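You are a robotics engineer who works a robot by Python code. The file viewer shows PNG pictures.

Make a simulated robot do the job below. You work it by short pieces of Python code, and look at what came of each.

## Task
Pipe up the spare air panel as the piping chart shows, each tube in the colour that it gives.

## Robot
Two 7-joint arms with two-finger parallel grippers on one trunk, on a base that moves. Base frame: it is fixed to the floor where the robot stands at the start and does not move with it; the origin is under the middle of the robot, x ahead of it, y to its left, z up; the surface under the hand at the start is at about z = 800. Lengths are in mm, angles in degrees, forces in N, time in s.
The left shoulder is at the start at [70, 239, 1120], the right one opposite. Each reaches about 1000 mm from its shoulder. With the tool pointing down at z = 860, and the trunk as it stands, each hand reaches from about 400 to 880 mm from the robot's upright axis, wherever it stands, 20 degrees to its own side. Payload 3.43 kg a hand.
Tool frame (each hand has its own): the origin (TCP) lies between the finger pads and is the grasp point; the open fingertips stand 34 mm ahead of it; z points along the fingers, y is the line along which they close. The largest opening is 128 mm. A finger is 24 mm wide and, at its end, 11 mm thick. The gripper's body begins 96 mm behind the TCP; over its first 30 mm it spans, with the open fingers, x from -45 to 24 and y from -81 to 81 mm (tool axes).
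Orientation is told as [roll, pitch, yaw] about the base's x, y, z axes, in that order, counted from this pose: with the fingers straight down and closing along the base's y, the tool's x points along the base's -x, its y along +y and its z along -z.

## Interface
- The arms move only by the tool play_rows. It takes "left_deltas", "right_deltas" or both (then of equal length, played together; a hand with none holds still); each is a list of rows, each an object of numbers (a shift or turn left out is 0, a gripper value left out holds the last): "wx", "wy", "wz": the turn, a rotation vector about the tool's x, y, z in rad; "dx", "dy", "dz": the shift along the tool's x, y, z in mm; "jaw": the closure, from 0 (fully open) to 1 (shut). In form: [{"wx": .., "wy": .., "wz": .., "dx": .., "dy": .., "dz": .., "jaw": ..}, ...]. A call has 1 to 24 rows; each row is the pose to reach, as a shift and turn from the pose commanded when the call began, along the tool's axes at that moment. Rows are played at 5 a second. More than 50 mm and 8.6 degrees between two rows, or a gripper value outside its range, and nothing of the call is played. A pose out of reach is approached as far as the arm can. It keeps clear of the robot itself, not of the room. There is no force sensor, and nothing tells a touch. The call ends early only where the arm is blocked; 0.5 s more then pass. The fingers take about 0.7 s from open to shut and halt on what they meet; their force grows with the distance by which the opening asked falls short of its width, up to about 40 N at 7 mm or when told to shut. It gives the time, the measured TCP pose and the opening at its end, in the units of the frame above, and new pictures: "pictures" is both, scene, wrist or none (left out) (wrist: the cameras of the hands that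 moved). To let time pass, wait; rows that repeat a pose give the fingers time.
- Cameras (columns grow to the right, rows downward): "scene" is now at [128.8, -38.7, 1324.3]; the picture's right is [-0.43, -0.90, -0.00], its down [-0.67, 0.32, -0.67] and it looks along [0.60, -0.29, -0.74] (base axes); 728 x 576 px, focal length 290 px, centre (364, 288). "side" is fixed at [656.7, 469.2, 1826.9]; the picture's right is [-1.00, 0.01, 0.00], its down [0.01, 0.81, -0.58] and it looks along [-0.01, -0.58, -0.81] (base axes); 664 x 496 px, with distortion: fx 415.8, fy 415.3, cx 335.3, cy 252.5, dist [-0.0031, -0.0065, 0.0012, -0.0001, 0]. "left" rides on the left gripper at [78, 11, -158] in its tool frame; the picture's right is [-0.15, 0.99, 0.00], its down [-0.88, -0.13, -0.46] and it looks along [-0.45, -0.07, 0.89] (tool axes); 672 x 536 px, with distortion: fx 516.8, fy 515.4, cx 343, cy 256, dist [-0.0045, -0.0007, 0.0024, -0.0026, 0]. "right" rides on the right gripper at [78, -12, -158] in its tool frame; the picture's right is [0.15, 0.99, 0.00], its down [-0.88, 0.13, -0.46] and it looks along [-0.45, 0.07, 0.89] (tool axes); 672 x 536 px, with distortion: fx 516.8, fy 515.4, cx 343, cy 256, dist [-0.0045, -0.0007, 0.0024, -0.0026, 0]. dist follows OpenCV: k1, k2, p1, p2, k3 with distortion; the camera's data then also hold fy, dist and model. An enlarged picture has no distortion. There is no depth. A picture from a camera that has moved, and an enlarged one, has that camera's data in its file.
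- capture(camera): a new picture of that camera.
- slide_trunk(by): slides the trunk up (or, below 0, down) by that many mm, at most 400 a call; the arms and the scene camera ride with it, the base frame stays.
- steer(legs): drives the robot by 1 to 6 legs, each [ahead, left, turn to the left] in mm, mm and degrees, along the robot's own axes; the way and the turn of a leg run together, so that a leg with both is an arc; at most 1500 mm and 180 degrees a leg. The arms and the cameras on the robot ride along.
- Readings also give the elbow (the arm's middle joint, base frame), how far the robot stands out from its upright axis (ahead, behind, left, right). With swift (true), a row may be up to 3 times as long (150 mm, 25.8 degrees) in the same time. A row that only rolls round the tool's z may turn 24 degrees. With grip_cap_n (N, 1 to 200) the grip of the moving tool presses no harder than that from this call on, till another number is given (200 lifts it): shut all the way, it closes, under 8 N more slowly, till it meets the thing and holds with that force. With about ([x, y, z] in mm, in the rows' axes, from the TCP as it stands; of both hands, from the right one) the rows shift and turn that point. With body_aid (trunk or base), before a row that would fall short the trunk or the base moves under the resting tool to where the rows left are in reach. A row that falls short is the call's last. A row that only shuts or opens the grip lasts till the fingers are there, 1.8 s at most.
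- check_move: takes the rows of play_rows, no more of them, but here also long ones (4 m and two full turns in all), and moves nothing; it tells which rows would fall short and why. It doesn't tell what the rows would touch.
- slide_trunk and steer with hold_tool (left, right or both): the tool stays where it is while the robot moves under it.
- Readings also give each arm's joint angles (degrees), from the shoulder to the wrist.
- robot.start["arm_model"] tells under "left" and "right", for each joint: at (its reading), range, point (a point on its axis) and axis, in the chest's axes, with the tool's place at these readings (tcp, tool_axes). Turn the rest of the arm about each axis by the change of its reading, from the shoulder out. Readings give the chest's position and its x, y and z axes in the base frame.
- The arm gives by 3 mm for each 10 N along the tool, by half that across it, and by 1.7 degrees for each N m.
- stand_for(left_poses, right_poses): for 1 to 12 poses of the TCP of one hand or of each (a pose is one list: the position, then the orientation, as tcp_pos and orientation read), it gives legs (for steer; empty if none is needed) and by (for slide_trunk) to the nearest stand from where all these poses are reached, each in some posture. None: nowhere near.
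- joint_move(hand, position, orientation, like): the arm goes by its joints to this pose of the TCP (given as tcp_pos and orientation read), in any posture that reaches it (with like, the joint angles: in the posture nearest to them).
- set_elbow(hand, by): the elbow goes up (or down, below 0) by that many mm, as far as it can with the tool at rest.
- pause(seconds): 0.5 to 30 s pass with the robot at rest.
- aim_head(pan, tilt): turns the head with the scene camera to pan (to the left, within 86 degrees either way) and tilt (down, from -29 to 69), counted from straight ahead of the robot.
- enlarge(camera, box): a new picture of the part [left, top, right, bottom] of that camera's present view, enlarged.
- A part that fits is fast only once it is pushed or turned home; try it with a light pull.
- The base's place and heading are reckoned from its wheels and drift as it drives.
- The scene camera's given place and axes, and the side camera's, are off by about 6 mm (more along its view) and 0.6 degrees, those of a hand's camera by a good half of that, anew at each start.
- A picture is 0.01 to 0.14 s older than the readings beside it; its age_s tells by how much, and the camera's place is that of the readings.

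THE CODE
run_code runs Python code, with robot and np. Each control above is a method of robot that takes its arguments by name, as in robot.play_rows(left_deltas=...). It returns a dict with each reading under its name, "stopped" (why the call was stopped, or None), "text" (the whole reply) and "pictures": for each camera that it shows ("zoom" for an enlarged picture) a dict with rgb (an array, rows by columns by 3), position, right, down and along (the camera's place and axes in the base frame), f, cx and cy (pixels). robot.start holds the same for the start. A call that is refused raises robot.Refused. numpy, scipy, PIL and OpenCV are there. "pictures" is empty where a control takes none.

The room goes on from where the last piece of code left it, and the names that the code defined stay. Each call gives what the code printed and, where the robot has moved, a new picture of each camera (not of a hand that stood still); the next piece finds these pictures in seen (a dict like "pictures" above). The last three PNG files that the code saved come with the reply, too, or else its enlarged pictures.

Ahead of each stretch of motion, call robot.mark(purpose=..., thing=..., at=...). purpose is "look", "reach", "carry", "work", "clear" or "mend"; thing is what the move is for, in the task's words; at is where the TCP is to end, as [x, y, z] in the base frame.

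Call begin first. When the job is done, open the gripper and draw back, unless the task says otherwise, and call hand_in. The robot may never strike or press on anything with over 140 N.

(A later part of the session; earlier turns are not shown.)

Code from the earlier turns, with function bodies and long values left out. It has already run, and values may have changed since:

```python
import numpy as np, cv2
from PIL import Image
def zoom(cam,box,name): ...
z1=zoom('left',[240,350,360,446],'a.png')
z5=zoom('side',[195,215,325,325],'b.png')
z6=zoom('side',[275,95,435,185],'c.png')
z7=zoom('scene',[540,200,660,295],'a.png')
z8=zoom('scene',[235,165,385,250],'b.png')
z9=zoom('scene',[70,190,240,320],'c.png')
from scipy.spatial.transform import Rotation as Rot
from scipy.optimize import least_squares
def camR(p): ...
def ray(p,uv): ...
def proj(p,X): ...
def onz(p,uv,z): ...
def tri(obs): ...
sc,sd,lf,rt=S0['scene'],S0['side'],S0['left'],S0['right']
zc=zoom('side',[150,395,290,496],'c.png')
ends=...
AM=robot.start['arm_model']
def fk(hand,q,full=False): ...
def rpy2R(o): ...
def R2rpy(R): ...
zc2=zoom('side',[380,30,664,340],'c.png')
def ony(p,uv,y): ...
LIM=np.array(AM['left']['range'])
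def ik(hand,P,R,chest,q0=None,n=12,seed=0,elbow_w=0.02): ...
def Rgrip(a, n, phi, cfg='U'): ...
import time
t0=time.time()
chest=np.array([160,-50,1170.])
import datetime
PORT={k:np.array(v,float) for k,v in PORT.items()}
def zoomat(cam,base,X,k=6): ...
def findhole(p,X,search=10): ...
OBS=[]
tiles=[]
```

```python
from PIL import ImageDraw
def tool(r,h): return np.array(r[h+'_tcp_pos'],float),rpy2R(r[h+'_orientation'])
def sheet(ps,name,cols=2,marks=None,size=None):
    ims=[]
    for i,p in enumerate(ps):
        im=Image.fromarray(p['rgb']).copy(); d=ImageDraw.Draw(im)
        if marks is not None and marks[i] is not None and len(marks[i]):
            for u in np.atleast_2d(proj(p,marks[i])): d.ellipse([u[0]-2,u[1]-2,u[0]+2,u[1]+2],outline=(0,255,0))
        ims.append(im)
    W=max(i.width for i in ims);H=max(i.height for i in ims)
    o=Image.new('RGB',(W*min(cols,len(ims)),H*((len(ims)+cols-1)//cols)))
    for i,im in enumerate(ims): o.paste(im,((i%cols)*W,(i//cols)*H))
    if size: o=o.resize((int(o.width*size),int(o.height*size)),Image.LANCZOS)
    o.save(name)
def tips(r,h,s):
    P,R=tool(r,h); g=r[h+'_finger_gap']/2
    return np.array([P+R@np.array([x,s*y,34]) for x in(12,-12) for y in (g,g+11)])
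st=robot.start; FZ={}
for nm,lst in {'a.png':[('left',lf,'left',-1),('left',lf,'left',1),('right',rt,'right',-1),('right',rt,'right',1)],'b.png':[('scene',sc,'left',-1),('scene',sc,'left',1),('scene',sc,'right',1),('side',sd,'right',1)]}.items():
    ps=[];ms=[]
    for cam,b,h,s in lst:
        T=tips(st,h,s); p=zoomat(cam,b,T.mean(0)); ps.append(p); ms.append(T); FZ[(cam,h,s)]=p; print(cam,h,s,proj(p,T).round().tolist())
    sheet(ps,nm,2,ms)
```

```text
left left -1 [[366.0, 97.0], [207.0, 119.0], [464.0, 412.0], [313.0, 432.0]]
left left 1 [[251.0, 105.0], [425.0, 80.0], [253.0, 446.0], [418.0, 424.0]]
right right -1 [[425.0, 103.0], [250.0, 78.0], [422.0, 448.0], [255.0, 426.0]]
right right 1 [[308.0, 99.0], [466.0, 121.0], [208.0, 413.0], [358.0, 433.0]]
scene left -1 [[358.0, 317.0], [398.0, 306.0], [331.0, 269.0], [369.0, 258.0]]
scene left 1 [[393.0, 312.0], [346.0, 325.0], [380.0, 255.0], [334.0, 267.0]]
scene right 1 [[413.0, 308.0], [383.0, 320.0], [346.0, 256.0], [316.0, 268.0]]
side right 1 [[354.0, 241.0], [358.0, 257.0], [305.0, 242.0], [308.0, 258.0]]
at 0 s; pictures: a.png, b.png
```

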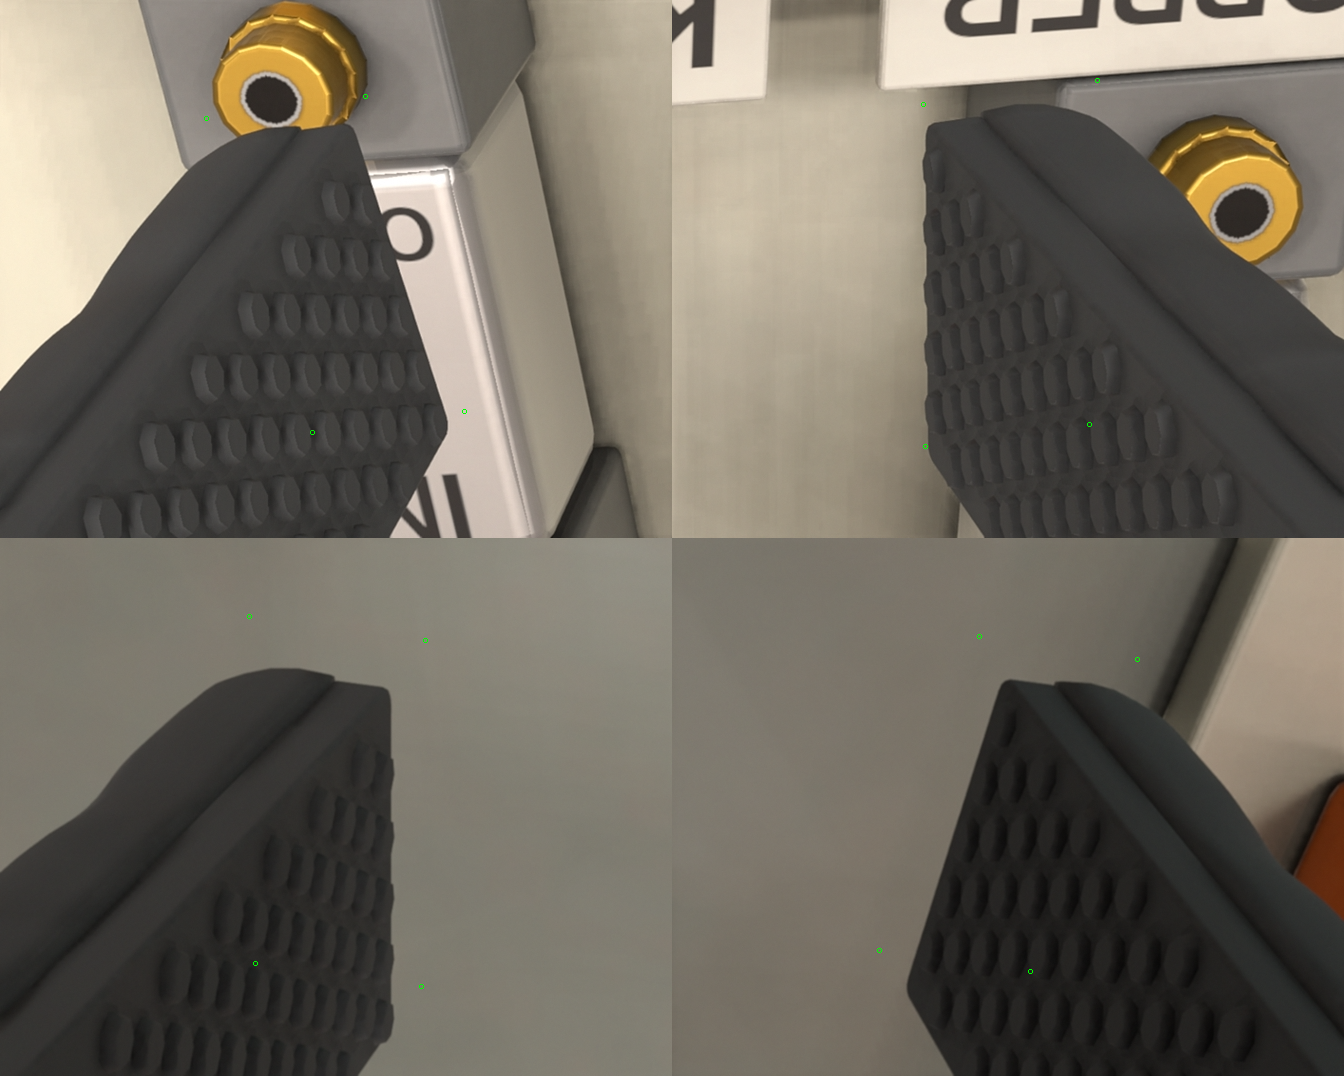

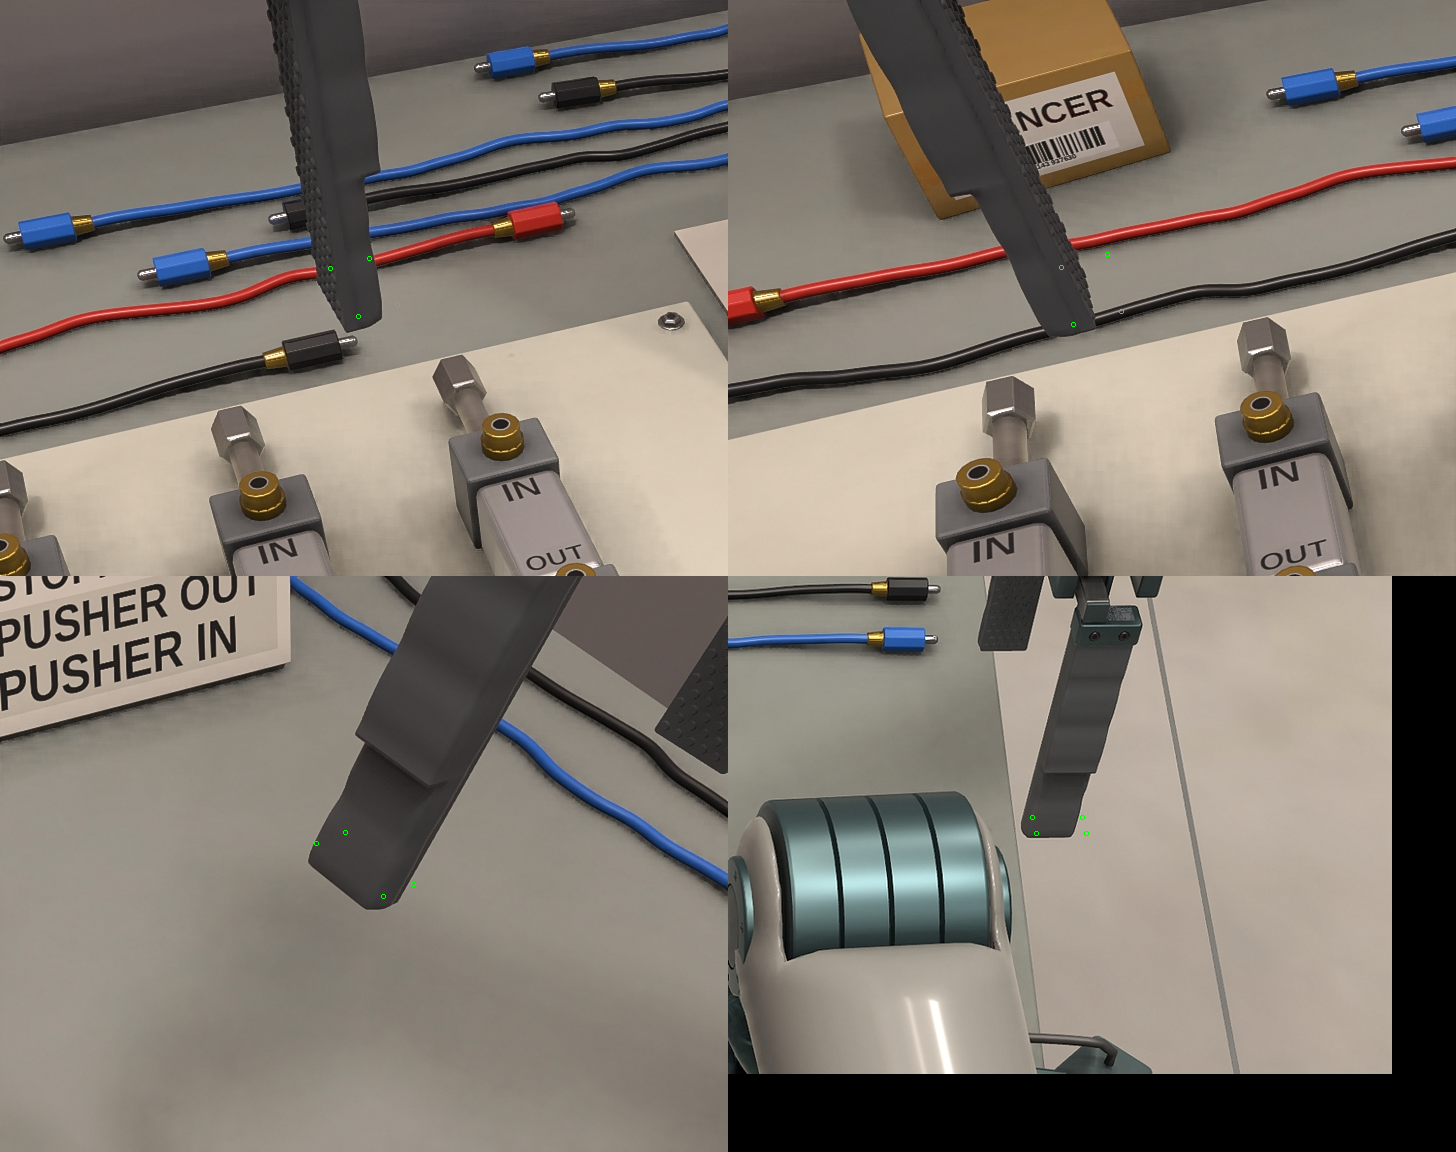

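```python
def strip(p): return {k:v for k,v in p.items() if k!='rgb'}
FOBS=[]  # (cam,pose,uv,X,sigma_mm)
def ftip(r,h,s,x,dy=0):
    P,R=tool(r,h); return P+R@np.array([x,s*(r[h+'_finger_gap']/2+dy),33.7])
for (cam,h,s),us in {('left','left',-1):[(352,125),(448,428)],('left','left',1):[(257,124),(259,458)],('right','right',-1):[(390,152),(392,500)],('right','right',1):[(332,143),(235,452)]}.items():
    for x,u in zip((11.5,-11.5),us): FOBS.append((cam,strip(FZ[(cam,h,s)]),np.array(u,float),ftip(st,h,s,x),0.4))
FOBS+= [('scene',strip(FZ[('scene','left',-1)]),np.array([346,332.]),ftip(st,'left',-1,11.5),.8),('scene',strip(FZ[('scene','left',1)]),np.array([367,328.]),ftip(st,'left',1,11.5),.8),
('scene',strip(FZ[('scene','right',1)]),np.array([338,308.]),ftip(st,'right',1,0,10),1.2),('side',strip(FZ[('side','right',1)]),np.array([320,262.]),ftip(st,'right',1,0,10),1.2)]
scr={'s_nr':onz(sc,(432,345),808),'s_nl':onz(sc,(130,455),808),'s_fl':onz(sc,(153,278),808),'s_fr':onz(sc,(360,231),808)}
ps=[];keys=[]
for cam,b in [('scene',sc),('side',sd),('right',rt)]:
    for n,X in scr.items():
        u=proj(b,X); H,W=b['rgb'].shape[:2]
        if 0<u[0]<W and 0<u[1]<H and not(cam=='side' and n=='s_nr'):
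            p=zoomat(cam,b,X); ps.append(p); keys.append((cam,n))
crops=[];offs=[]
for p,(cam,n) in zip(ps,keys):
    u=proj(p,scr[n]).round().astype(int); l=int(np.clip(u[0]-120,0,p['rgb'].shape[1]-240)); t=int(np.clip(u[1]-120,0,p['rgb'].shape[0]-240)); offs.append((l,t)); crops.append(p['rgb'][t:t+240,l:l+240])
print(keys)
while len(crops)%4: crops.append(crops[0]*0)
Image.fromarray(np.vstack([np.hstack(crops[i:i+4]) for i in range(0,len(crops),4)])).save('t.png')
```

```text
[('scene', 's_nr'), ('scene', 's_nl'), ('scene', 's_fl'), ('scene', 's_fr'), ('side', 's_nl'), ('side', 's_fl'), ('side', 's_fr'), ('right', 's_nr'), ('right', 's_fr')]
at 0 s; pictures: t.png
```

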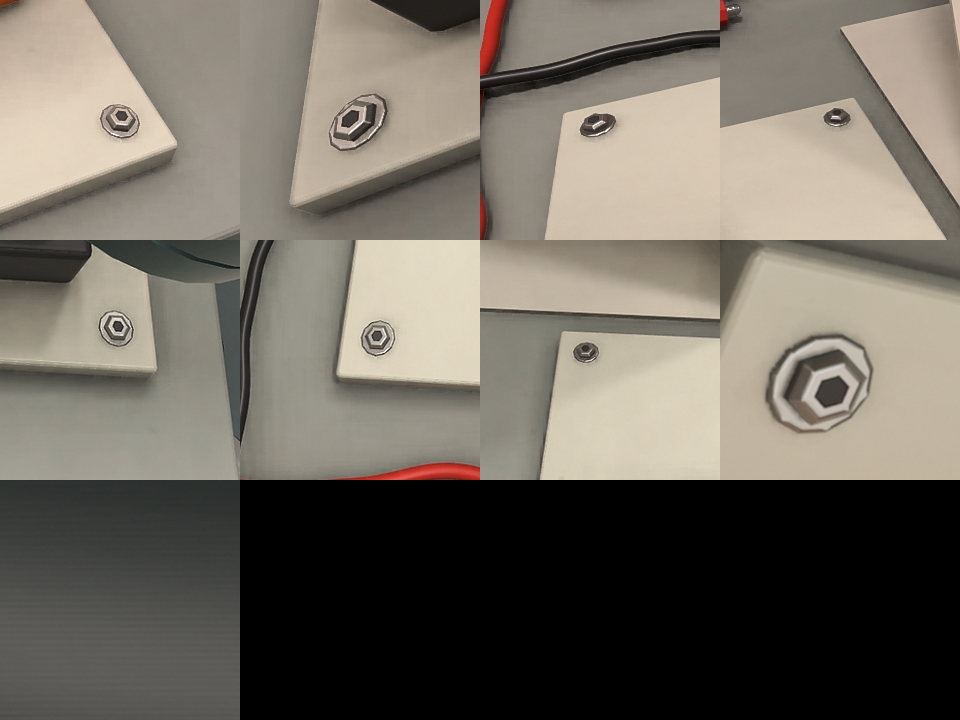

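```python
uv=[(121,115),(351-240,118),(595-480,120),(836-720,113),(119,326-240),(377-240,335-240),(586-480,349-240),(835-720,390-240)]
for p,(cam,n),o,u in zip(ps,keys,offs,uv): OBS.append((cam,n,strip(p),np.array(o)+np.array(u,float)))
OBS+=[('left','FOLDER_OUT',strip(FZ[('left','left',-1)]),np.array([271.,99.5])),('left','STOPPER_OUT',strip(FZ[('left','left',1)]),np.array([570.,212.]))]
LM={**{k:v.copy() for k,v in PORT.items()},**scr}
CAL={c:np.zeros(6) for c in('scene','side','left','right')}
def fix(p,cam,cal=None):
    c=(cal or CAL)[cam]; R=camR(p); R2=Rot.from_rotvec(np.radians(c[3:])).as_matrix()@R
    q=dict(p); q['position']=np.array(p['position'])+R.T@c[:3]; q['right'],q['down'],q['along']=R2; return q
def BA0():
    names=list(LM); cams=list(CAL)
    def unpack(x):
        cal={c:x[6*i:6*i+6] for i,c in enumerate(cams)}; L={n:x[24+3*i:27+3*i] for i,n in enumerate(names)}; return cal,L
    def f(x):
        cal,L=unpack(x); r=[]
        for cam,n,p,u in OBS:
            q=fix(p,cam,cal); r+=list((proj(q,L[n])-u)/p['f']*np.linalg.norm(L[n]-q['position'])/0.3)
        for cam,p,u,X,s in FOBS:
            q=fix(p,cam,cal); r+=list((proj(q,X)-u)/p['f']*np.linalg.norm(X-q['position'])/s)
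        for c in cams:
            k=1 if c in('scene','side') else .6
            r+=list(cal[c]/np.array([3.5,3.5,6,.4,.4,.4])/k)
        for grp in ([n for n in names if n[-3:] in('OUT','_IN')],[n for n in names if n[0] in '1234'],[n for n in names if n[:2]=='s_']):
            z=np.array([L[n][2] for n in grp]); r+=list((z-z.mean())/0.1)
        for n in names: r.append((L[n][2]-LM[n][2])/30)
        return np.array(r)
    x0=np.r_[np.concatenate([CAL[c] for c in cams]),np.concatenate([LM[n] for n in names])]
    s=least_squares(f,x0,loss='soft_l1',f_scale=2); cal,L=unpack(s.x)
    print('rms',np.sqrt(np.mean(s.fun[:2*len(OBS)]**2))*.3, s.fun[2*len(OBS):2*len(OBS)+2*len(FOBS)])
    return cal,L
cal,L=BA0()
for c in cal: print(c,cal[c])
for n in L: print(n,L[n],[o[0] for o in OBS if o[1]==n])
```

```text
rms 0.05647546338312273 [ 0.95  0.2   1.18  0.07 -0.88  0.19 -0.65 -0.7   0.13  0.46 -0.1  -1.15  0.17 -0.   -0.01 -0.15 -1.69 -1.09  0.69 -1.44  0.57  0.76  0.98 -1.45]
scene [ 1.04 -2.54  3.1  -0.26 -0.37  0.15]
side [-2.94  1.5  -1.88 -0.2  -0.26 -0.39]
left [ 1.35 -1.42  1.04  0.06  0.29 -0.22]
right [ 0.52 -3.71  5.73  0.12  0.12 -0.35]
FOLDER_OUT [ 568.37 -203.75  863.44] ['scene', 'side', 'left']
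FOLDER_IN [ 663.1  -210.78  863.44] ['scene', 'side', 'left']
PUSHER_OUT [ 575.78 -103.99  863.43] ['scene', 'side', 'left']
PUSHER_IN [ 670.59 -111.08  863.44] ['scene', 'side', 'left']
KICKER_OUT [583.24  -4.25 863.44] ['scene', 'left']
KICKER_IN [678.06 -11.28 863.45] ['scene', 'side', 'left']
STOPPER_OUT [590.67  95.65 863.44] ['scene', 'side', 'left']
STOPPER_IN [685.42  88.54 863.45] ['scene', 'side', 'left']
P [473.98  79.18 863.33] ['scene', 'side']
M [ 460.84 -167.48  856.  ] ['scene']
SENSOR [ 482.92 -281.32  856.  ] ['scene']
REG [506.31 181.16 860.  ] ['side']
1B [493.08  22.54 863.02] ['scene', 'left']
2B [489.73 -22.44 863.02] ['scene', 'left']
3B [486.43 -67.38 863.02] ['scene', 'left']
4B [ 483.09 -112.3   863.02] ['scene', 'left']
1A [445.13  26.17 863.02] ['scene']
2A [441.76 -18.84 863.02] ['scene']
3A [438.43 -63.84 863.02] ['scene']
4A [ 435.01 -108.78  863.02] ['scene']
s_nr [ 350.14 -303.21  814.84] ['scene', 'right']
s_nl [390.17 236.01 814.84] ['scene', 'side']
s_fl [799.33 205.26 814.83] ['scene', 'side']
s_fr [ 758.98 -332.95  814.83] ['scene', 'side']
at 0 s; pictures: none, as the robot has not moved
```

```python
CAL={c:v.copy() for c,v in cal.items()}; LM={n:v.copy() for n,v in L.items()}
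for n in ('M','SENSOR','REG'):
    o=[o for o in OBS if o[1]==n][0]; LM[n]=onz(fix(o[2],o[0]),o[3],863.35); print(n,LM[n])
print('REG',tri([(fix(sc,'scene'),(152.5,364.5)),(fix([o for o in OBS if o[1]=='REG'][0][2],'side'),[o for o in OBS if o[1]=='REG'][0][3])]))
print('SENSOR')
F=lambda p,c: fix(p,c)
print(tri([(F(z8,'scene'),(313,424)),(F(z1,'left'),(226,272)),(F(z5,'side'),(406,297))]))
print(tri([(F(z7,'scene'),(423,459)),(F(z6,'side'),(586,222))]),tri([(F(z7,'scene'),(522,435)),(F(z6,'side'),(589,188))]),tri([(F(z9,'scene'),(100,398)),(F(zc,'side'),(437,405))]),tri([(F(z9,'scene'),(372,277)),(F(zc,'side'),(370,95))]),tri([(F(z8,'scene'),(97,326)),(F(z5,'side'),(140,435))]))
p=F(z1,'left')
for u in [(113,277),(158,276),(294,268),(347,264),(226,231),(226,312),(140,262),(140,290),(400,247),(400,277)]: print(u,onz(p,u,808))
Z=808; END={}
for k,v in ends.items():
    c=[onz(F(p,'side'),a,Z) for p,a,b in v]; END[k]=c; print(k,c,np.linalg.norm(c[0]-c[1]))
for n,o in {'chartTL':[(sc,(366,130)),(sd,(277,165))],'chartTR':[(sc,(508,111)),(sd,(296,79))],'chartBL':[(sc,(384,252)),(sd,(334,229))],'chartBR':[(sc,(509,220)),(sd,(341,141))],'foot':[(sc,(360,215)),(sd,(274,226))],'box':[(sc,(219,197)),(sd,(184,330))]}.items(): print(n,*tri([(F(o[0][0],'scene'),o[0][1]),(F(o[1][0],'side'),o[1][1])]))
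print('table',[onz(F(sd,'side'),u,801) for u in [(240,116),(429,122),(125,495),(475,495)]],[onz(F(sc,'scene'),u,801) for u in [(71,234),(653,284),(0,550)]])
print('box',[onz(F(sd,'side'),u,860) for u in [(184,330),(217,328),(213,370),(179,373)]])
```

```text
M [ 455.68 -165.5   863.35]
SENSOR [ 477.41 -277.55  863.35]
REG [506.84 182.17 863.35]
REG (array([506.48, 181.31, 860.73]), [0.1, 0.1])
SENSOR
(array([ 818.69, -170.68,  807.02]), [0.7, 0.7, 1.1])
(array([ 325.67, -830.41,  805.1 ]), [0.5, 0.5]) (array([ 316.4 , -879.49,  806.26]), [0.0, 0.0]) (array([859.43, 336.1 , 808.64]), [1.1, 1.1]) (array([909.11, 197.25, 808.37]), [0.4, 0.4]) (array([974.56, -75.99, 807.  ]), [0.2, 0.2])
(113, 277) [ 815.84 -191.52  808.  ]
(158, 276) [ 816.88 -182.87  808.  ]
(294, 268) [ 818.77 -156.52  808.  ]
(347, 264) [ 819.28 -146.24  808.  ]
(226, 231) [ 807.76 -167.6   808.  ]
(226, 312) [ 827.81 -171.76  808.  ]
(140, 262) [ 812.91 -185.54  808.  ]
(140, 290) [ 819.84 -187.08  808.  ]
(400, 247) [ 816.59 -135.4   808.  ]
(400, 277) [ 824.01 -136.73  808.  ]
blue1 [array([ 987.29, -866.1 ,  808.  ]), array([1034.31, -359.13,  808.  ])] 509.1398034858622
black1 [array([ 912.49, -884.3 ,  808.  ]), array([ 986.94, -379.04,  808.  ])] 510.7147392624009
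black2 [array([ 909.51, -714.08,  808.  ]), array([ 933.65, -203.25,  808.  ])] 511.39987557059976
blue2 [array([ 933.13, -585.1 ,  808.  ]), array([974.18, -75.29, 808.  ])] 511.4621249350893
blue3 [array([ 875.92, -639.3 ,  808.  ]), array([ 913.77, -131.05,  808.  ])] 509.6554682532152
red1 [array([ 875.  , -310.68,  808.  ]), array([909.44, 196.77, 808.  ])] 508.6138434499827
black3 [array([ 818.87, -171.38,  808.  ]), array([860.25, 335.08, 808.  ])] 508.14539456804846
red2 [array([1023.11,  244.86,  808.  ]), array([517.84, 274.45, 808.  ])] 506.13266412687875
black4 [array([ 827.34, -895.57,  808.  ]), array([ 316.97, -877.21,  808.  ])] 510.7026412984321
blue4 [array([ 835.04, -846.88,  808.  ]), array([ 326.4 , -827.44,  808.  ])] 509.00271892302584
chartTL [ 800.77 -372.54 1065.77] [1.0, 1.0]
chartTR [ 765.86 -788.63 1063.4 ] [0.6, 0.6]
chartBL [ 648.98 -356.59  809.39] [2.2, 2.2]
chartBR [ 616.84 -778.7   809.75] [4.6, 4.6]
foot [ 839.48 -374.6   806.7 ] [2.2, 2.2]
box [1035.44    4.59  858.34] [0.5, 0.5]
table [array([1017.26, -959.09,  801.  ]), array([ 264.33, -906.6 ,  801.  ]), array([1109.77,  361.65,  801.  ]), array([358.55, 374.63, 801.  ])] [array([1116.14,  424.35,  801.  ]), array([ 261.6 , -905.88,  801.  ]), array([343.21, 390.62, 801.  ])]
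box [array([1035.06,    4.85,  860.  ]), array([952.21,   0.82, 860.  ]), array([945.41, 110.44, 860.  ]), array([1025.15,  116.34,  860.  ])]
at 0 s; pictures: none, as the robot has not moved
```

```python
PHI=40.
def ikn(hand,P,R,chest,q0,w=0.02):
    Pc=np.array(P,float)-chest; mid=LIM.mean(1); half=(LIM[:,1]-LIM[:,0])/2; q0=np.array(q0,float)
    def f(q):
        p,r=fk(hand,q)
        return np.r_[p-Pc,Rot.from_matrix(r@R.T).as_rotvec()*300,0.5*((q-mid)/half)**3,w*(q-q0)/10]
    r=least_squares(f,np.clip(q0,LIM[:,0]+1.1,LIM[:,1]-1.1),bounds=(LIM[:,0]+1,LIM[:,1]-1),max_nfev=60)
    return np.linalg.norm(r.fun[:6]),r.x
def sleeve_in_tool(phi=None,h=7.,a0=1.):
    f=np.radians(phi or PHI); a=np.array([np.sin(f),0,np.cos(f)]); n=np.array([np.cos(f),0,-np.sin(f)])
    return np.array([-12,0,34.])+h*n+a0*a,a
def pose_for(C,a,n,phi=None):
    R=Rgrip(a,n,phi or PHI); return np.array(C,float)-R@sleeve_in_tool(phi)[0],R
UP=np.array([0,0,1.]);DN=-UP
ql=[80,3,-109,44,61,-105,-47]; qr=[86,7,-119,57,72,-102,-37]
d=END['black3'][1]-END['black3'][0]; d/=np.linalg.norm(d)
for ch in [(100,80,1120),(130,80,1120),(130,80,1180),(160,80,1200)]:
    ch=np.array(ch,float)
    for h,C,a,q0 in [('left',END['black3'][1],d,ql),('right',END['black3'][0],-d,qr)]:
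        e,q=ikn(h,*pose_for(C,a,UP),ch,q0); print(ch,h,round(e,1),q.round(),(fk(h,q,True)[2][3]+ch).round())
for ch in [(-80,-50,1120),(-80,0,1180),(-30,0,1200)]:
    ch=np.array(ch,float)
    for h,n,lean,q0 in [('left','KICKER_IN',(0,1,0),[60,40,-80,60,100,-50,-47]),('right','1B',(-1,0,0),[30,80,-50,130,100,-60,30]),('right','1A',(-1,0,0),[30,80,-50,130,100,-60,30]),('right','1B',(-1,-.6,0),[30,80,-50,130,100,-60,30])]:
        e,q=ikn(h,*pose_for(LM[n]+UP*13,DN,lean),ch,q0); print(ch,h,n,round(e,1),q.round(),(fk(h,q,True)[2][3]+ch).round())
def plane(p,u1,u2):
    o,d1=ray(p,u1);_,d2=ray(p,u2);n=np.cross(d1,d2);return n,n@o
n1,c1=plane(F(sd,'side'),(266,0),(81,495)); n2,c2=plane(F(sc,'scene'),(0,197),(160,173))
for y in(-900,-350,300): print(np.linalg.solve(np.array([n1,n2,[0,1,0]]),[c1,c2,y]))
```

```text
[ 100.   80. 1120.] left 0.0 [  88.    6. -115.   53.   68. -103.  -48.] [ 595.  336. 1095.]
[ 100.   80. 1120.] right 0.0 [  91.    6. -121.   56.   79. -106.  -37.] [ 596. -173. 1113.]
[ 130.   80. 1120.] left 0.0 [  92.    8. -120.   63.   73. -103.  -40.] [ 625.  356. 1118.]
[ 130.   80. 1120.] right 0.0 [  94.    8. -124.   66.   83. -105.  -30.] [ 625. -190. 1134.]
[ 130.   80. 1180.] left 0.0 [  84.    7. -116.   58.   66. -102.  -41.] [ 622.  348. 1124.]
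[ 130.   80. 1180.] right 0.0 [  87.    7. -121.   61.   77. -104.  -30.] [ 623. -184. 1140.]
[ 160.   80. 1200.] left 0.0 [  84.    9. -119.   66.   68. -102.  -34.] [ 651.  362. 1144.]
[ 160.   80. 1200.] right 0.0 [  86.    9. -123.   68.   79. -103.  -24.] [ 652. -197. 1158.]
[ -80.  -50. 1120.] left KICKER_IN 0.0 [ 77.  23. -69.  61. 105. -75. -57.] [ 385.  330. 1040.]
[ -80.  -50. 1120.] right 1B 0.0 [ 90.   6. -97. 118.  49. -99. 112.] [ 416. -299. 1115.]
[ -80.  -50. 1120.] right 1A 0.0 [  95.    2. -102.  124.   54.  -99.  123.] [ 415. -269. 1154.]
[ -80.  -50. 1120.] right 1B 0.0 [ 81.  20. -88. 125.  44. -82.  75.] [ 396. -402. 1060.]
[ -80.    0. 1180.] left KICKER_IN 0.0 [ 73.  17. -70.  58. 102. -70. -58.] [ 390.  341. 1069.]
[ -80.    0. 1180.] right 1B 0.0 [  78.   13.  -96.  122.   38. -102.  106.] [ 401. -305. 1092.]
[ -80.    0. 1180.] right 1A 0.0 [  87.    9. -107.  128.   43. -100.  122.] [ 414. -271. 1151.]
[ -80.    0. 1180.] right 1B 0.0 [ 66.  27. -82. 127.  35. -83.  65.] [ 352. -402. 1027.]
[ -30.    0. 1200.] left KICKER_IN 0.0 [ 68.  23. -70.  72.  97. -67. -50.] [ 419.  381. 1062.]
[ -30.    0. 1200.] right 1B 0.0 [  83.    9. -107.  128.   39. -101.  121.] [ 460. -277. 1143.]
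[ -30.    0. 1200.] right 1A 0.0 [  86.    4. -111.  133.   43. -104.  132.] [ 464. -237. 1161.]
[ -30.    0. 1200.] right 1B 0.0 [ 66.  26. -88. 134.  30. -86.  73.] [ 400. -399. 1040.]
[1025.73 -900.    927.33]
[1075.36 -350.    924.97]
[1134.02  300.    922.19]
at 0 s; pictures: none, as the robot has not moved
```

```python
from scipy.spatial.transform import Slerp
print([onz(F(sd,'side'),u,0) for u in [(307,5),(302,75)]])
CH=np.array([[800.8,-372,1066],[769,-790,1066],[617,-779,802],[649,-357,802]])
def chart_d(X):
    X=np.atleast_2d(X); o=CH[3]; e1=CH[2]-CH[3]; e2=CH[0]-CH[3]; l1,l2=np.linalg.norm(e1),np.linalg.norm(e2); e1=e1/l1; e2=e2/l2
    a=np.clip((X-o)@e1,0,l1); b=np.clip((X-o)@e2,0,l2); return np.linalg.norm(X-(o+a[:,None]*e1+b[:,None]*e2),axis=1)
def box_d(X,lo,hi): return np.linalg.norm(np.maximum(np.maximum(np.array(lo)-X,X-np.array(hi)),0),axis=1)
def wall_d(X): return ((1072+0.078*(X[:,1]+350))-X[:,0])*0.997
HANDPTS=np.array([[x,y,z,3] for x in(-45,24) for y in(-79,-40,0,40,79) for z in(-96,-126,-150)]+[[0,0,-170,48],[0,0,-200,50],[0,0,-236,66],[82,0,-166,24],[95,0,-188,24]],float)
FINGPTS=np.array([[0,0,z,16] for z in(-80,-50,-20,10)],float)
def spheres(h,q,chest):
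    P,R,pts,_=fk(h,q,True); S=[np.r_[chest+P+R@s[:3],s[3]] for s in HANDPTS]
    for t in np.linspace(0,1,7): S.append(np.r_[chest+pts[3]+(pts[5]-pts[3])*t,72 if t==0 else 55])
    for t in np.linspace(.3,.85,4): S.append(np.r_[chest+pts[1]+(pts[3]-pts[1])*t,60])
    return np.array(S)
def clear(S,chest=None):
    X,r=S[:,:3],S[:,3]
    o={'chart':(chart_d(X)-r).min(),'wall':(wall_d(X)-r).min(),'box':(box_d(X,(945,0,800),(1036,117,860))-r).min(),'table':(box_d(X,(270,-950,700),(1120,470,800))-r).min(),'panel':(box_d(X,(360,-330,800),(760,230,864))-r).min()}
    if chest is not None: o['chest']=(box_d(X[:-4],chest+(-100,-165,-240),chest+(205,165,130))-r[:-4]).min()
    return {k:int(v) for k,v in o.items()}
def between(S1,S2): return int((np.linalg.norm(S1[:,None,:3]-S2[None,:,:3],axis=2)-S1[:,None,3]-S2[None,:,3]).min())
chest=np.array([133.8,78,1119.3])
PLh,RLh=pose_for(END['black3'][1]+UP*70,d,UP)
Rw=Rgrip(-d,UP,72); PRw=END['black3'][0]+UP*120
eL,qL=ikn('left',PLh,RLh,chest,ql); eR,qR=ikn('right',PRw,Rw,chest,qr); print(eL,qL,eR,qR)
for h,q1,other in [('left',qL,spheres('right',AM['right']['at'],chest)),('right',qR,spheres('left',qL,chest))]:
    q0=np.array(AM[h]['at']); p0,p1=fk(h,q0)[0],fk(h,q1)[0]
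    for t in np.linspace(0,1,9):
        q=q0+(q1-q0)*t; P=fk(h,q)[0]; S=spheres(h,q,chest); u=(p1-p0)/np.linalg.norm(p1-p0)
        print(h,t,(P+chest).round(),int(np.linalg.norm(np.cross(P-p0,u))),clear(S),between(S,other))
```

```text
[array([  856.56, -3812.84,     0.  ]), array([  868.64, -2595.09,     0.  ])]
0.0007486214359763446 [ 100.15    9.05 -122.85   68.01   79.76 -104.28  -40.58] 0.00931970591104316 [ 103.02   28.   -108.01   80.7    93.21  -95.19  -35.2 ]
left 0.0 [ 647.   26. 1080.] 0 {'chart': 352, 'wall': 388, 'box': 402, 'table': 307, 'panel': 262} 296
left 0.125 [ 615.  -68. 1079.] 51 {'chart': 312, 'wall': 356, 'box': 384, 'table': 303, 'panel': 253} 259
left 0.25 [ 641. -146. 1119.] 100 {'chart': 289, 'wall': 320, 'box': 374, 'table': 300, 'panel': 242} 282
left 0.375 [ 736. -181. 1156.] 194 {'chart': 300, 'wall': 266, 'box': 324, 'table': 296, 'panel': 251} 276
left 0.5 [ 868. -150. 1150.] 288 {'chart': 282, 'wall': 193, 'box': 251, 'table': 292, 'panel': 247} 325
left 0.625 [ 978.  -52. 1091.] 321 {'chart': 300, 'wall': 159, 'box': 180, 'table': 237, 'panel': 215} 404
left 0.75 [1016.   87. 1003.] 266 {'chart': 379, 'wall': 137, 'box': 125, 'table': 174, 'panel': 160} 451
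left 0.875 [966. 223. 928.] 142 {'chart': 420, 'wall': 131, 'box': 111, 'table': 133, 'panel': 103} 481
left 1.0 [859. 316. 902.] 0 {'chart': 443, 'wall': 182, 'box': 109, 'table': 126, 'panel': 63} 512
right 0.0 [ 469. -414. 1047.] 0 {'chart': 276, 'wall': 531, 'box': 612, 'table': 280, 'panel': 252} 512
right 0.125 [ 532. -276. 1063.] 92 {'chart': 214, 'wall': 477, 'box': 558, 'table': 247, 'panel': 227} 442
right 0.25 [ 608. -190. 1150.] 194 {'chart': 192, 'wall': 397, 'box': 511, 'table': 214, 'panel': 205} 409
right 0.375 [ 719. -169. 1223.] 268 {'chart': 127, 'wall': 300, 'box': 457, 'table': 198, 'panel': 186} 349
right 0.5 [ 849. -171. 1218.] 286 {'chart': 75, 'wall': 226, 'box': 389, 'table': 198, 'panel': 174} 281
right 0.625 [ 948. -161. 1132.] 235 {'chart': 68, 'wall': 179, 'box': 294, 'table': 213, 'panel': 177} 224
right 0.75 [ 970. -147. 1014.] 136 {'chart': 94, 'wall': 150, 'box': 230, 'table': 184, 'panel': 145} 183
right 0.875 [ 914. -150.  930.] 45 {'chart': 117, 'wall': 140, 'box': 198, 'table': 171, 'panel': 112} 167
right 1.0 [ 819. -171.  928.] 0 {'chart': 156, 'wall': 183, 'box': 181, 'table': 202, 'panel': 138} 122
at 0 s; pictures: none, as the robot has not moved
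```

```python
ST=robot.start; LOG=[]
def upd(r):
    global ST
    ST={**ST,**{k:v for k,v in r.items() if k not in('pictures',)}}
    if r.get('stopped'): print('STOPPED',r['stopped'])
    return r
def show():
    for h in('left','right'): print(h,np.array(ST[h+'_tcp_pos']),np.array(ST[h+'_orientation']),'gap',ST[h+'_finger_gap'],'q',np.array(ST[h+'_joint angles']).round(),'elb',np.array(ST[h+'_elbow']).round())
    print('base',ST['robot x, y, heading'],'chest',ST['chest position'],'t',ST['t'])
sh=np.array([130,80,0.])
robot.mark(purpose='reach',thing='black tube',at=list(map(float,PLh)))
for h,P,R,q in [('left',PLh-sh,RLh,qL),('right',PRw-sh,Rw,qR)]:
    try:
        r=upd(robot.joint_move(hand=h,position=list(map(float,P)),orientation=list(map(float,R2rpy(R))),like=list(map(float,q)))); print(r['text'][:300])
    except robot.Refused as e: print(h,'refused',e); break
show()
```

```text
STOPPED stopped (left hand): the arm was blocked; the commanded pose is now the measured one
t: 5.4
left_tcp_pos: [745.9, 79.1, 909.5]
left_orientation: [15.3, 26.4, -101.5]
left_finger_gap: 121.6
left_joint angles: [97.6, 9.7, -103.8, 77.1, 72.4, -92.1, -37.4]
left_elbow: [496.1, 280.6, 1170.3]
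right_tcp_pos: [337.9, -491.6, 1044.9]
right_orientation: [-0.2, 0.0, -0.1]
right_finger_gap: 12
t: 12.6
left_tcp_pos: [748.3, 69.5, 908.0]
left_orientation: [14.8, 27.2, -103.2]
left_finger_gap: 120.9
left_joint angles: [97.8, 9.3, -104.7, 77.2, 72.4, -91.6, -37.9]
left_elbow: [497.0, 272.3, 1174.4]
right_tcp_pos: [688.1, -250.8, 927.7]
right_orientation: [0.0, 17.7, 85.2]
right_finger_gap: 12
left [748.3  69.5 908. ] [  14.8   27.2 -103.2] gap 120.9 q [  98.    9. -105.   77.   72.  -92.  -38.] elb [ 497.  272. 1174.]
right [ 688.1 -250.8  927.7] [ 0.  17.7 85.2] gap 127.8 q [ 101.   28. -103.   82.   90.  -98.  -34.] elb [ 454. -420. 1191.]
base [-0.1, -1.0, -0.4] chest [6.8, -1.4, 1124.7] t 12.6
at 13 s; pictures: scene, right, left, side
```

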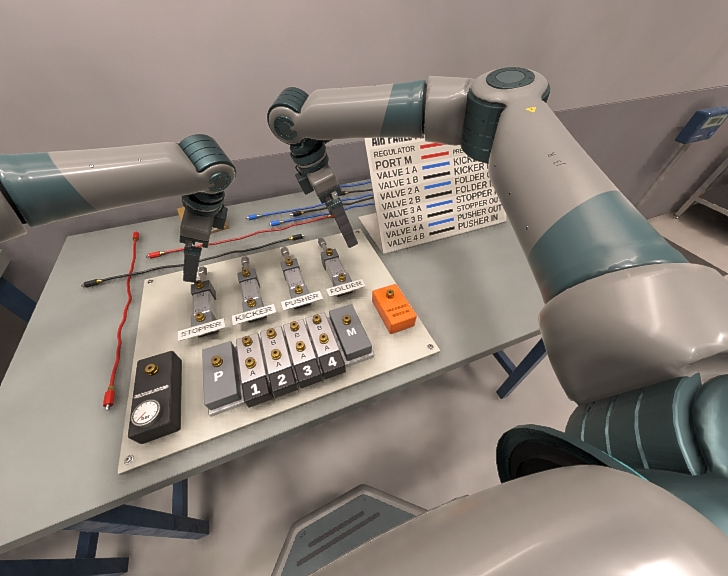

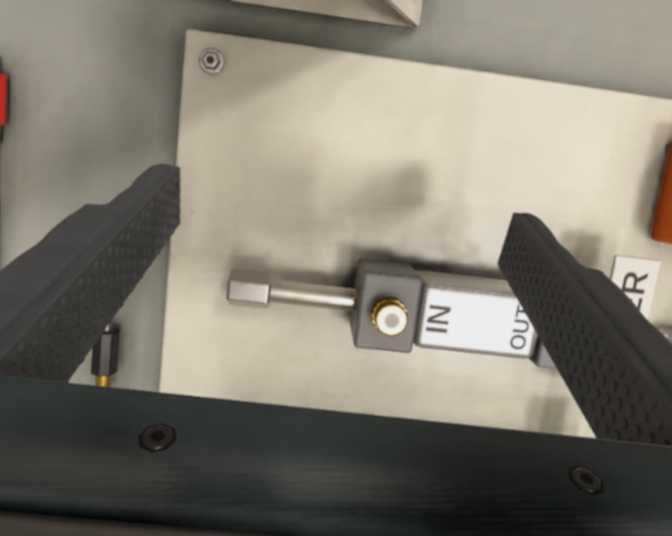

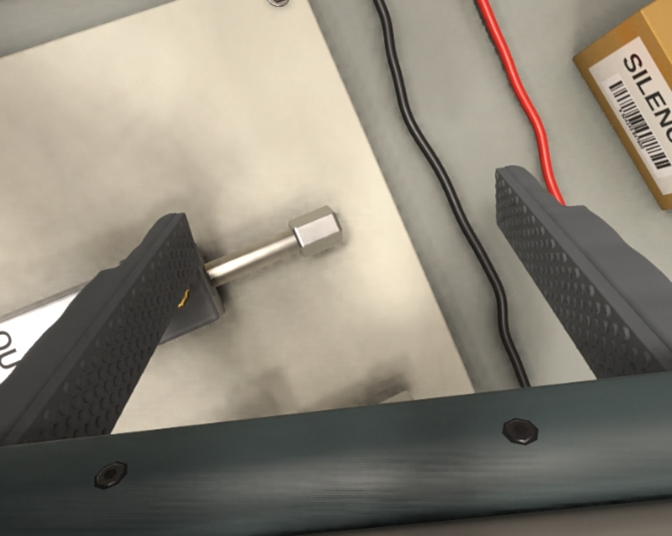

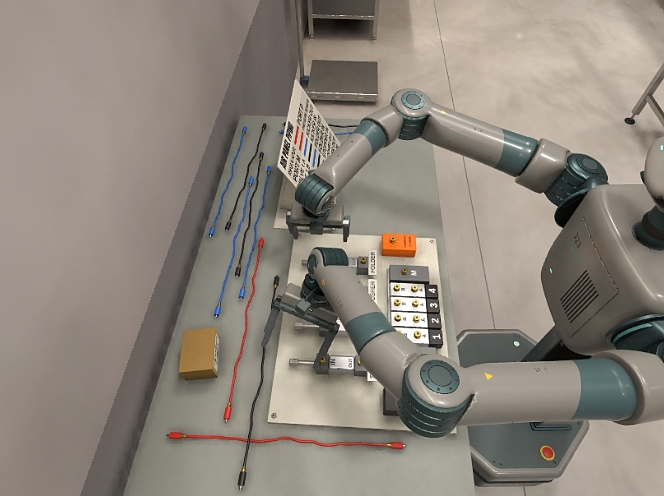

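```python
print(tips(ST,'left',-1),tips(ST,'left',1), LM['STOPPER_IN'])
a=zoomat('side',seen['side'],LM['STOPPER_IN']); b=zoomat('scene',seen['scene'],LM['STOPPER_IN'])
sheet([a,b],'a.png')
for n in ['P','REG','1A','4A','M','SENSOR']:
    p=fix(zoomat('side',seen['side'],LM[n]),'side'); b=findhole(p,LM[n]); print(n,None if b is None else onz(p,b[1],LM[n][2])-LM[n])
```

```text
[[707.34 112.75 870.51]
 [697.27 116.43 868.02]
 [702.46  91.97 859.54]
 [692.4   95.65 857.04]] [[817.91  72.32 897.98]
 [827.97  68.64 900.48]
 [813.04  51.54 887.01]
 [823.1   47.86 889.51]] [685.42  88.54 863.45]
P None
REG None
1A [-0.2  -0.05  0.  ]
4A None
M [0.12 0.48 0.  ]
SENSOR [ 0.28  0.47 -0.  ]
at 13 s; pictures: a.png
```

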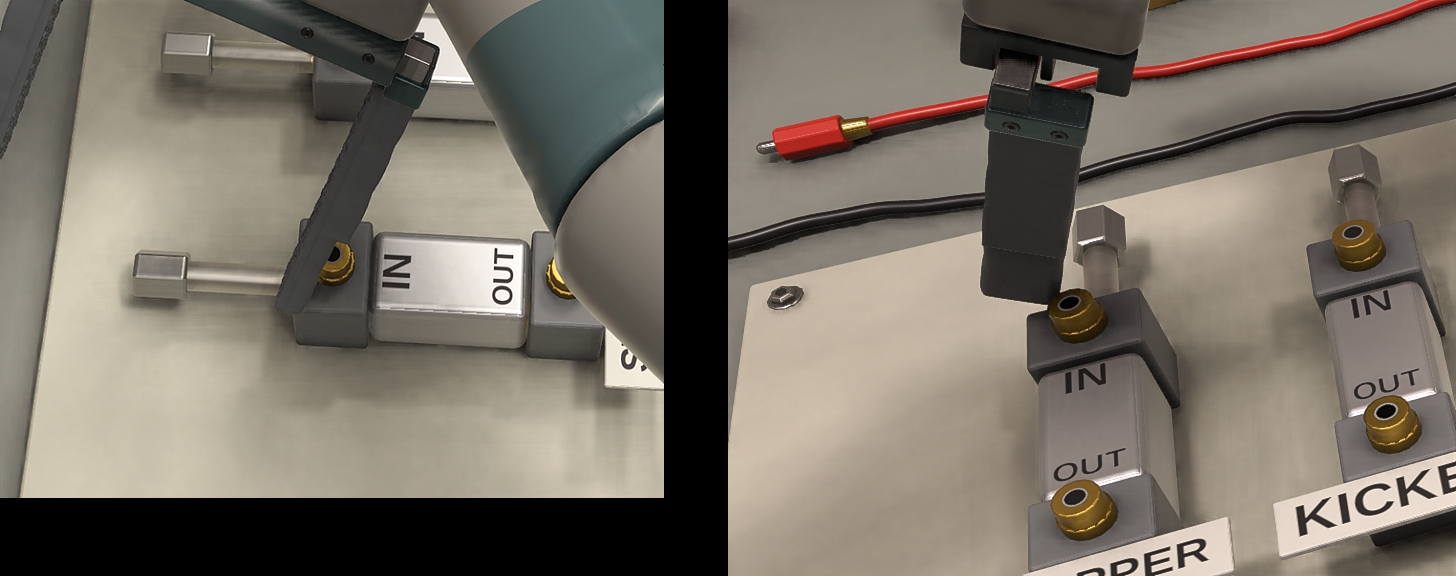

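```python
from scipy.interpolate import PchipInterpolator
JAW={'left':0.,'right':0.}
def jaw(g): return float(np.clip(1-g/128,0,1))
def curve(P0,R0_,j0,keys,m=200):
    # keys: (P,R,jaw or None); smooth curve through them
    Ps=[P0]+[np.array(k[0],float) for k in keys]; Rs=[R0_]+[k[1] for k in keys]; js=[j0]
    for k in keys: js.append(js[-1] if len(k)<3 or k[2] is None else k[2])
    seg=[max(np.linalg.norm(Ps[i+1]-Ps[i])/45,np.degrees(Rot.from_matrix(Rs[i].T@Rs[i+1]).magnitude())/8,abs(js[i+1]-js[i])*2,1e-3) for i in range(len(keys))]
    return Ps,Rs,js,np.array(seg)
def plan(left=None,right=None,speed=0.8,n=None,st=None):
    st=st or ST; C={}
    for h,k in(('left',left),('right',right)):
        if k: C[h]=curve(*tool(st,h),JAW[h],k)
    same=len(C)==2 and len(left)==len(right)
    if same: sg=np.maximum(C['left'][3],C['right'][3])
    tot=sg.sum() if same else max(c[3].sum() for c in C.values())
    N=n or max(2,int(np.ceil(tot/speed))+1)
    while True:
        w=np.minimum(1,np.minimum(np.arange(N)+1,N-np.arange(N))/2.5); u=np.cumsum(w)/w.sum(); out={}; ok=True
        for h,(Ps,Rs,js,seg) in C.items():
            s=np.r_[0,np.cumsum(sg if same else seg)]; s/=s[-1]; uu=np.clip(u,0,1)
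            P=PchipInterpolator(s,np.array(Ps))(uu); R=Slerp(s,Rot.from_matrix(Rs))(uu).as_matrix(); J=np.interp(uu,s,js)
            out[h]=list(zip(P,R,J))
            PP=np.vstack([Ps[0],P]); RR=Rot.from_matrix([Rs[0]]+list(R))
            if np.linalg.norm(np.diff(PP,axis=0),axis=1).max()>48 or np.degrees((RR[:-1].inv()*RR[1:]).magnitude()).max()>8.3: ok=False
        if ok: return out
        N+=1
def torows(h,poses,st=None):
    P0,R0_=tool(st or ST,h); rows=[]
    for P,R,J in poses:
        dd=R0_.T@(P-P0); w=Rot.from_matrix(R0_.T@R).as_rotvec()
        rows.append(dict(dx=float(dd[0]),dy=float(dd[1]),dz=float(dd[2]),wx=float(w[0]),wy=float(w[1]),wz=float(w[2]),jaw=float(np.clip(J,0,1))))
    return rows
def tippts(P,R,g): return np.array([P+R@np.array([x,s*(g/2+y),34]) for x in(12,-12) for s in(1,-1) for y in(0,11)])
def sim(pl,st=None,verbose=True):
    st=st or ST; chest=np.array(st['chest position'],float); q={h:np.array(st[h+'_joint angles'],float) for h in('left','right')}
    N=len(next(iter(pl.values()))); worst={}
    for i in range(N):
        S={}
        for h in q:
            if h in pl:
                P,R,J=pl[h][i]; e,q[h]=ikn(h,P,R,chest,q[h],w=0.3); T=tippts(P,R,128*(1-J))
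                c={'ikerr':-round(e),'lim':int(np.minimum(q[h]-LIM[:,0],LIM[:,1]-q[h]).min()),'tipz':round(T[:,2].min(),1),'tip_panel':int(box_d(T,(380,-310,800),(770,215,864)).min()),'tip_box':int(box_d(T,(945,0,800),(1036,117,860)).min()),'tip_chart':int(chart_d(T).min()),'tip_wall':int(wall_d(T).min())}
            S[h]=spheres(h,q[h],chest)
            if h in pl:
                c.update(clear(S[h],chest))
                for k,v in c.items(): worst[(h,k)]=min(worst.get((h,k),(1e9,0)),(v,i))
        worst[('both','gap')]=min(worst.get(('both','gap'),(1e9,0)),(between(S['left'],S['right']),i))
    if verbose:
        for h in list(pl)+['both']: print(' sim',h,N,{k:(float(v[0]),v[1]) for (hh,k),v in worst.items() if hh==h and (k=='tipz' or (k=='ikerr' and v[0]<-2) or (k=='lim' and v[0]<8) or (k not in('ikerr','lim') and v[0]<60))}, q[h].round() if h in q else '')
    return worst
def chk(pl):
    N=len(next(iter(pl.values()))); idx=np.unique(np.linspace(0,N-1,min(N,24)).round().astype(int))
    r=robot.check_move(**{h+'_deltas':torows(h,[pl[h][i] for i in idx]) for h in pl}); print(' check:',r['text'][:600]); return r
def play(pl,**kw):
    N=len(next(iter(pl.values()))); k=int(np.ceil(N/24)); b=np.linspace(0,N,k+1).round().astype(int)
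    for i in range(k):
        r=upd(robot.play_rows(**{h+'_deltas':torows(h,pl[h][b[i]:b[i+1]]) for h in pl},**kw))
        for h in pl:
            JAW[h]=float(pl[h][b[i+1]-1][2]); P,R=tool(ST,h); Pt,Rt,_=pl[h][b[i+1]-1]; e=np.linalg.norm(P-Pt); ea=np.degrees(Rot.from_matrix(R.T@Rt).magnitude())
            if i==k-1 or e>5: print(' ',h,'err',P-Pt,round(ea,2),'gap',ST[h+'_finger_gap'])
            if e>12 and not r.get('stopped'): r['stopped']='short'; print(r['text'][:400])
        if r.get('stopped'): raise RuntimeError('stopped: '+str(r['stopped']))
    return r
P,R=tool(ST,'left'); Pr,Rr=tool(ST,'right')
pl=plan(left=[(P+[4,0,35],R,0.1),(PLh-sh+[0,0,15],RLh,jaw(44))],right=[(Pr,Rr,0.1),(Pr,Rr,jaw(44))]); sim(pl); chk(pl)
```

```text
sim left 8 {'lim': (7.0, 6), 'tipz': (873.9, 0), 'tip_panel': (9.0, 0)} [  99.   10. -119.   69.   77. -108.  -41.]
 sim right 8 {'tipz': (891.7, 0), 'tip_panel': (27.0, 0)} [ 102.   29. -106.   82.   92.  -96.  -34.]
 sim both 8 {'gap': (15.0, 2)} 
 check: every row is in reach
at 13 s; pictures: scene, side
```

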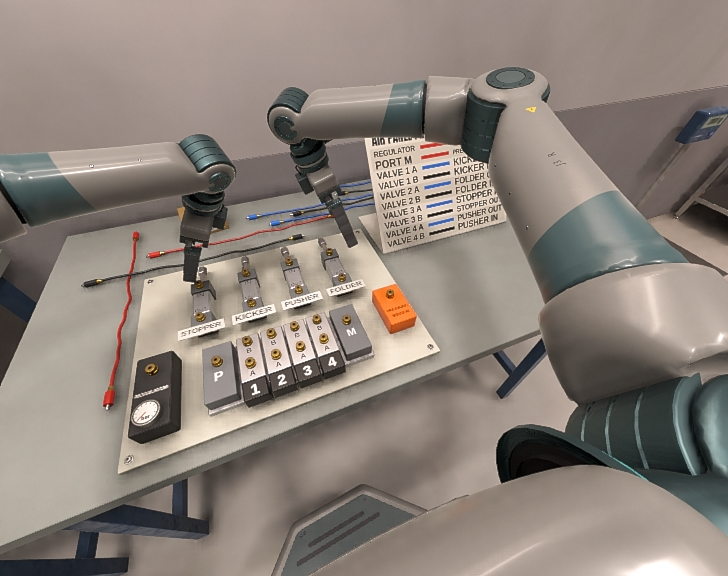

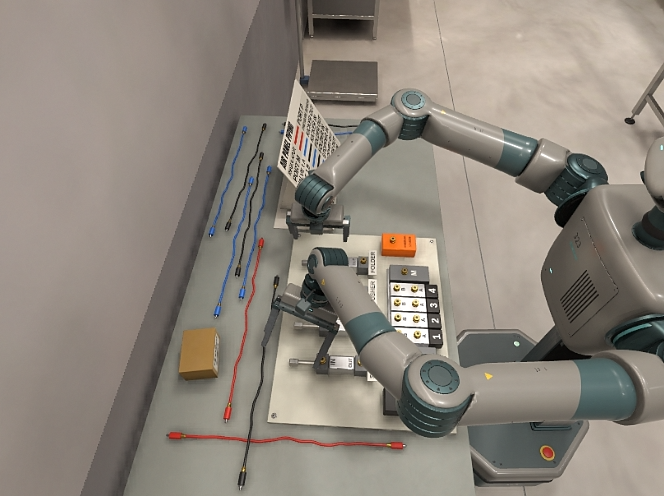

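```python
robot.mark(purpose='mend',thing='black tube',at=list(map(float,PLh-sh)))
play(pl); show()
robot.mark(purpose='reach',thing='black tube',at=list(map(float,PLh+[0,0,15])))
r=upd(robot.steer(legs=[[130,81,0]])); show()
```

```text
left err [-1.88  0.69  0.65] 0.51 gap 44.3
  right err [ 0.1  0.4 -0.3] 0.4 gap 44.1
left [726.8 236.5 917.7] [  0.   49.8 -94.2] gap 44.3 q [ 100.   12. -118.   72.   77. -108.  -40.] elb [ 494.  297. 1186.]
right [ 688.2 -250.4  927.4] [ 0.  18.1 85.2] gap 44.1 q [ 101.   28. -103.   82.   90.  -98.  -34.] elb [ 455. -418. 1189.]
base [-0.1, -1.0, -0.4] chest [6.5, -1.0, 1122.9] t 15.6
left [857.6 319.4 919.5] [  0.1  49.7 -93.9] gap 44.3 q [ 100.   12. -118.   72.   77. -108.  -40.] elb [ 624.  379. 1184.]
right [ 820.7 -168.6  928.5] [ 0.  18.1 85.5] gap 44.1 q [ 101.   28. -103.   82.   90.  -98.  -34.] elb [ 586. -338. 1187.]
base [133.7, 83.6, -0.2] chest [139.9, 78.7, 1123.2] t 17.8
at 18 s; pictures: scene, right, left, side
```

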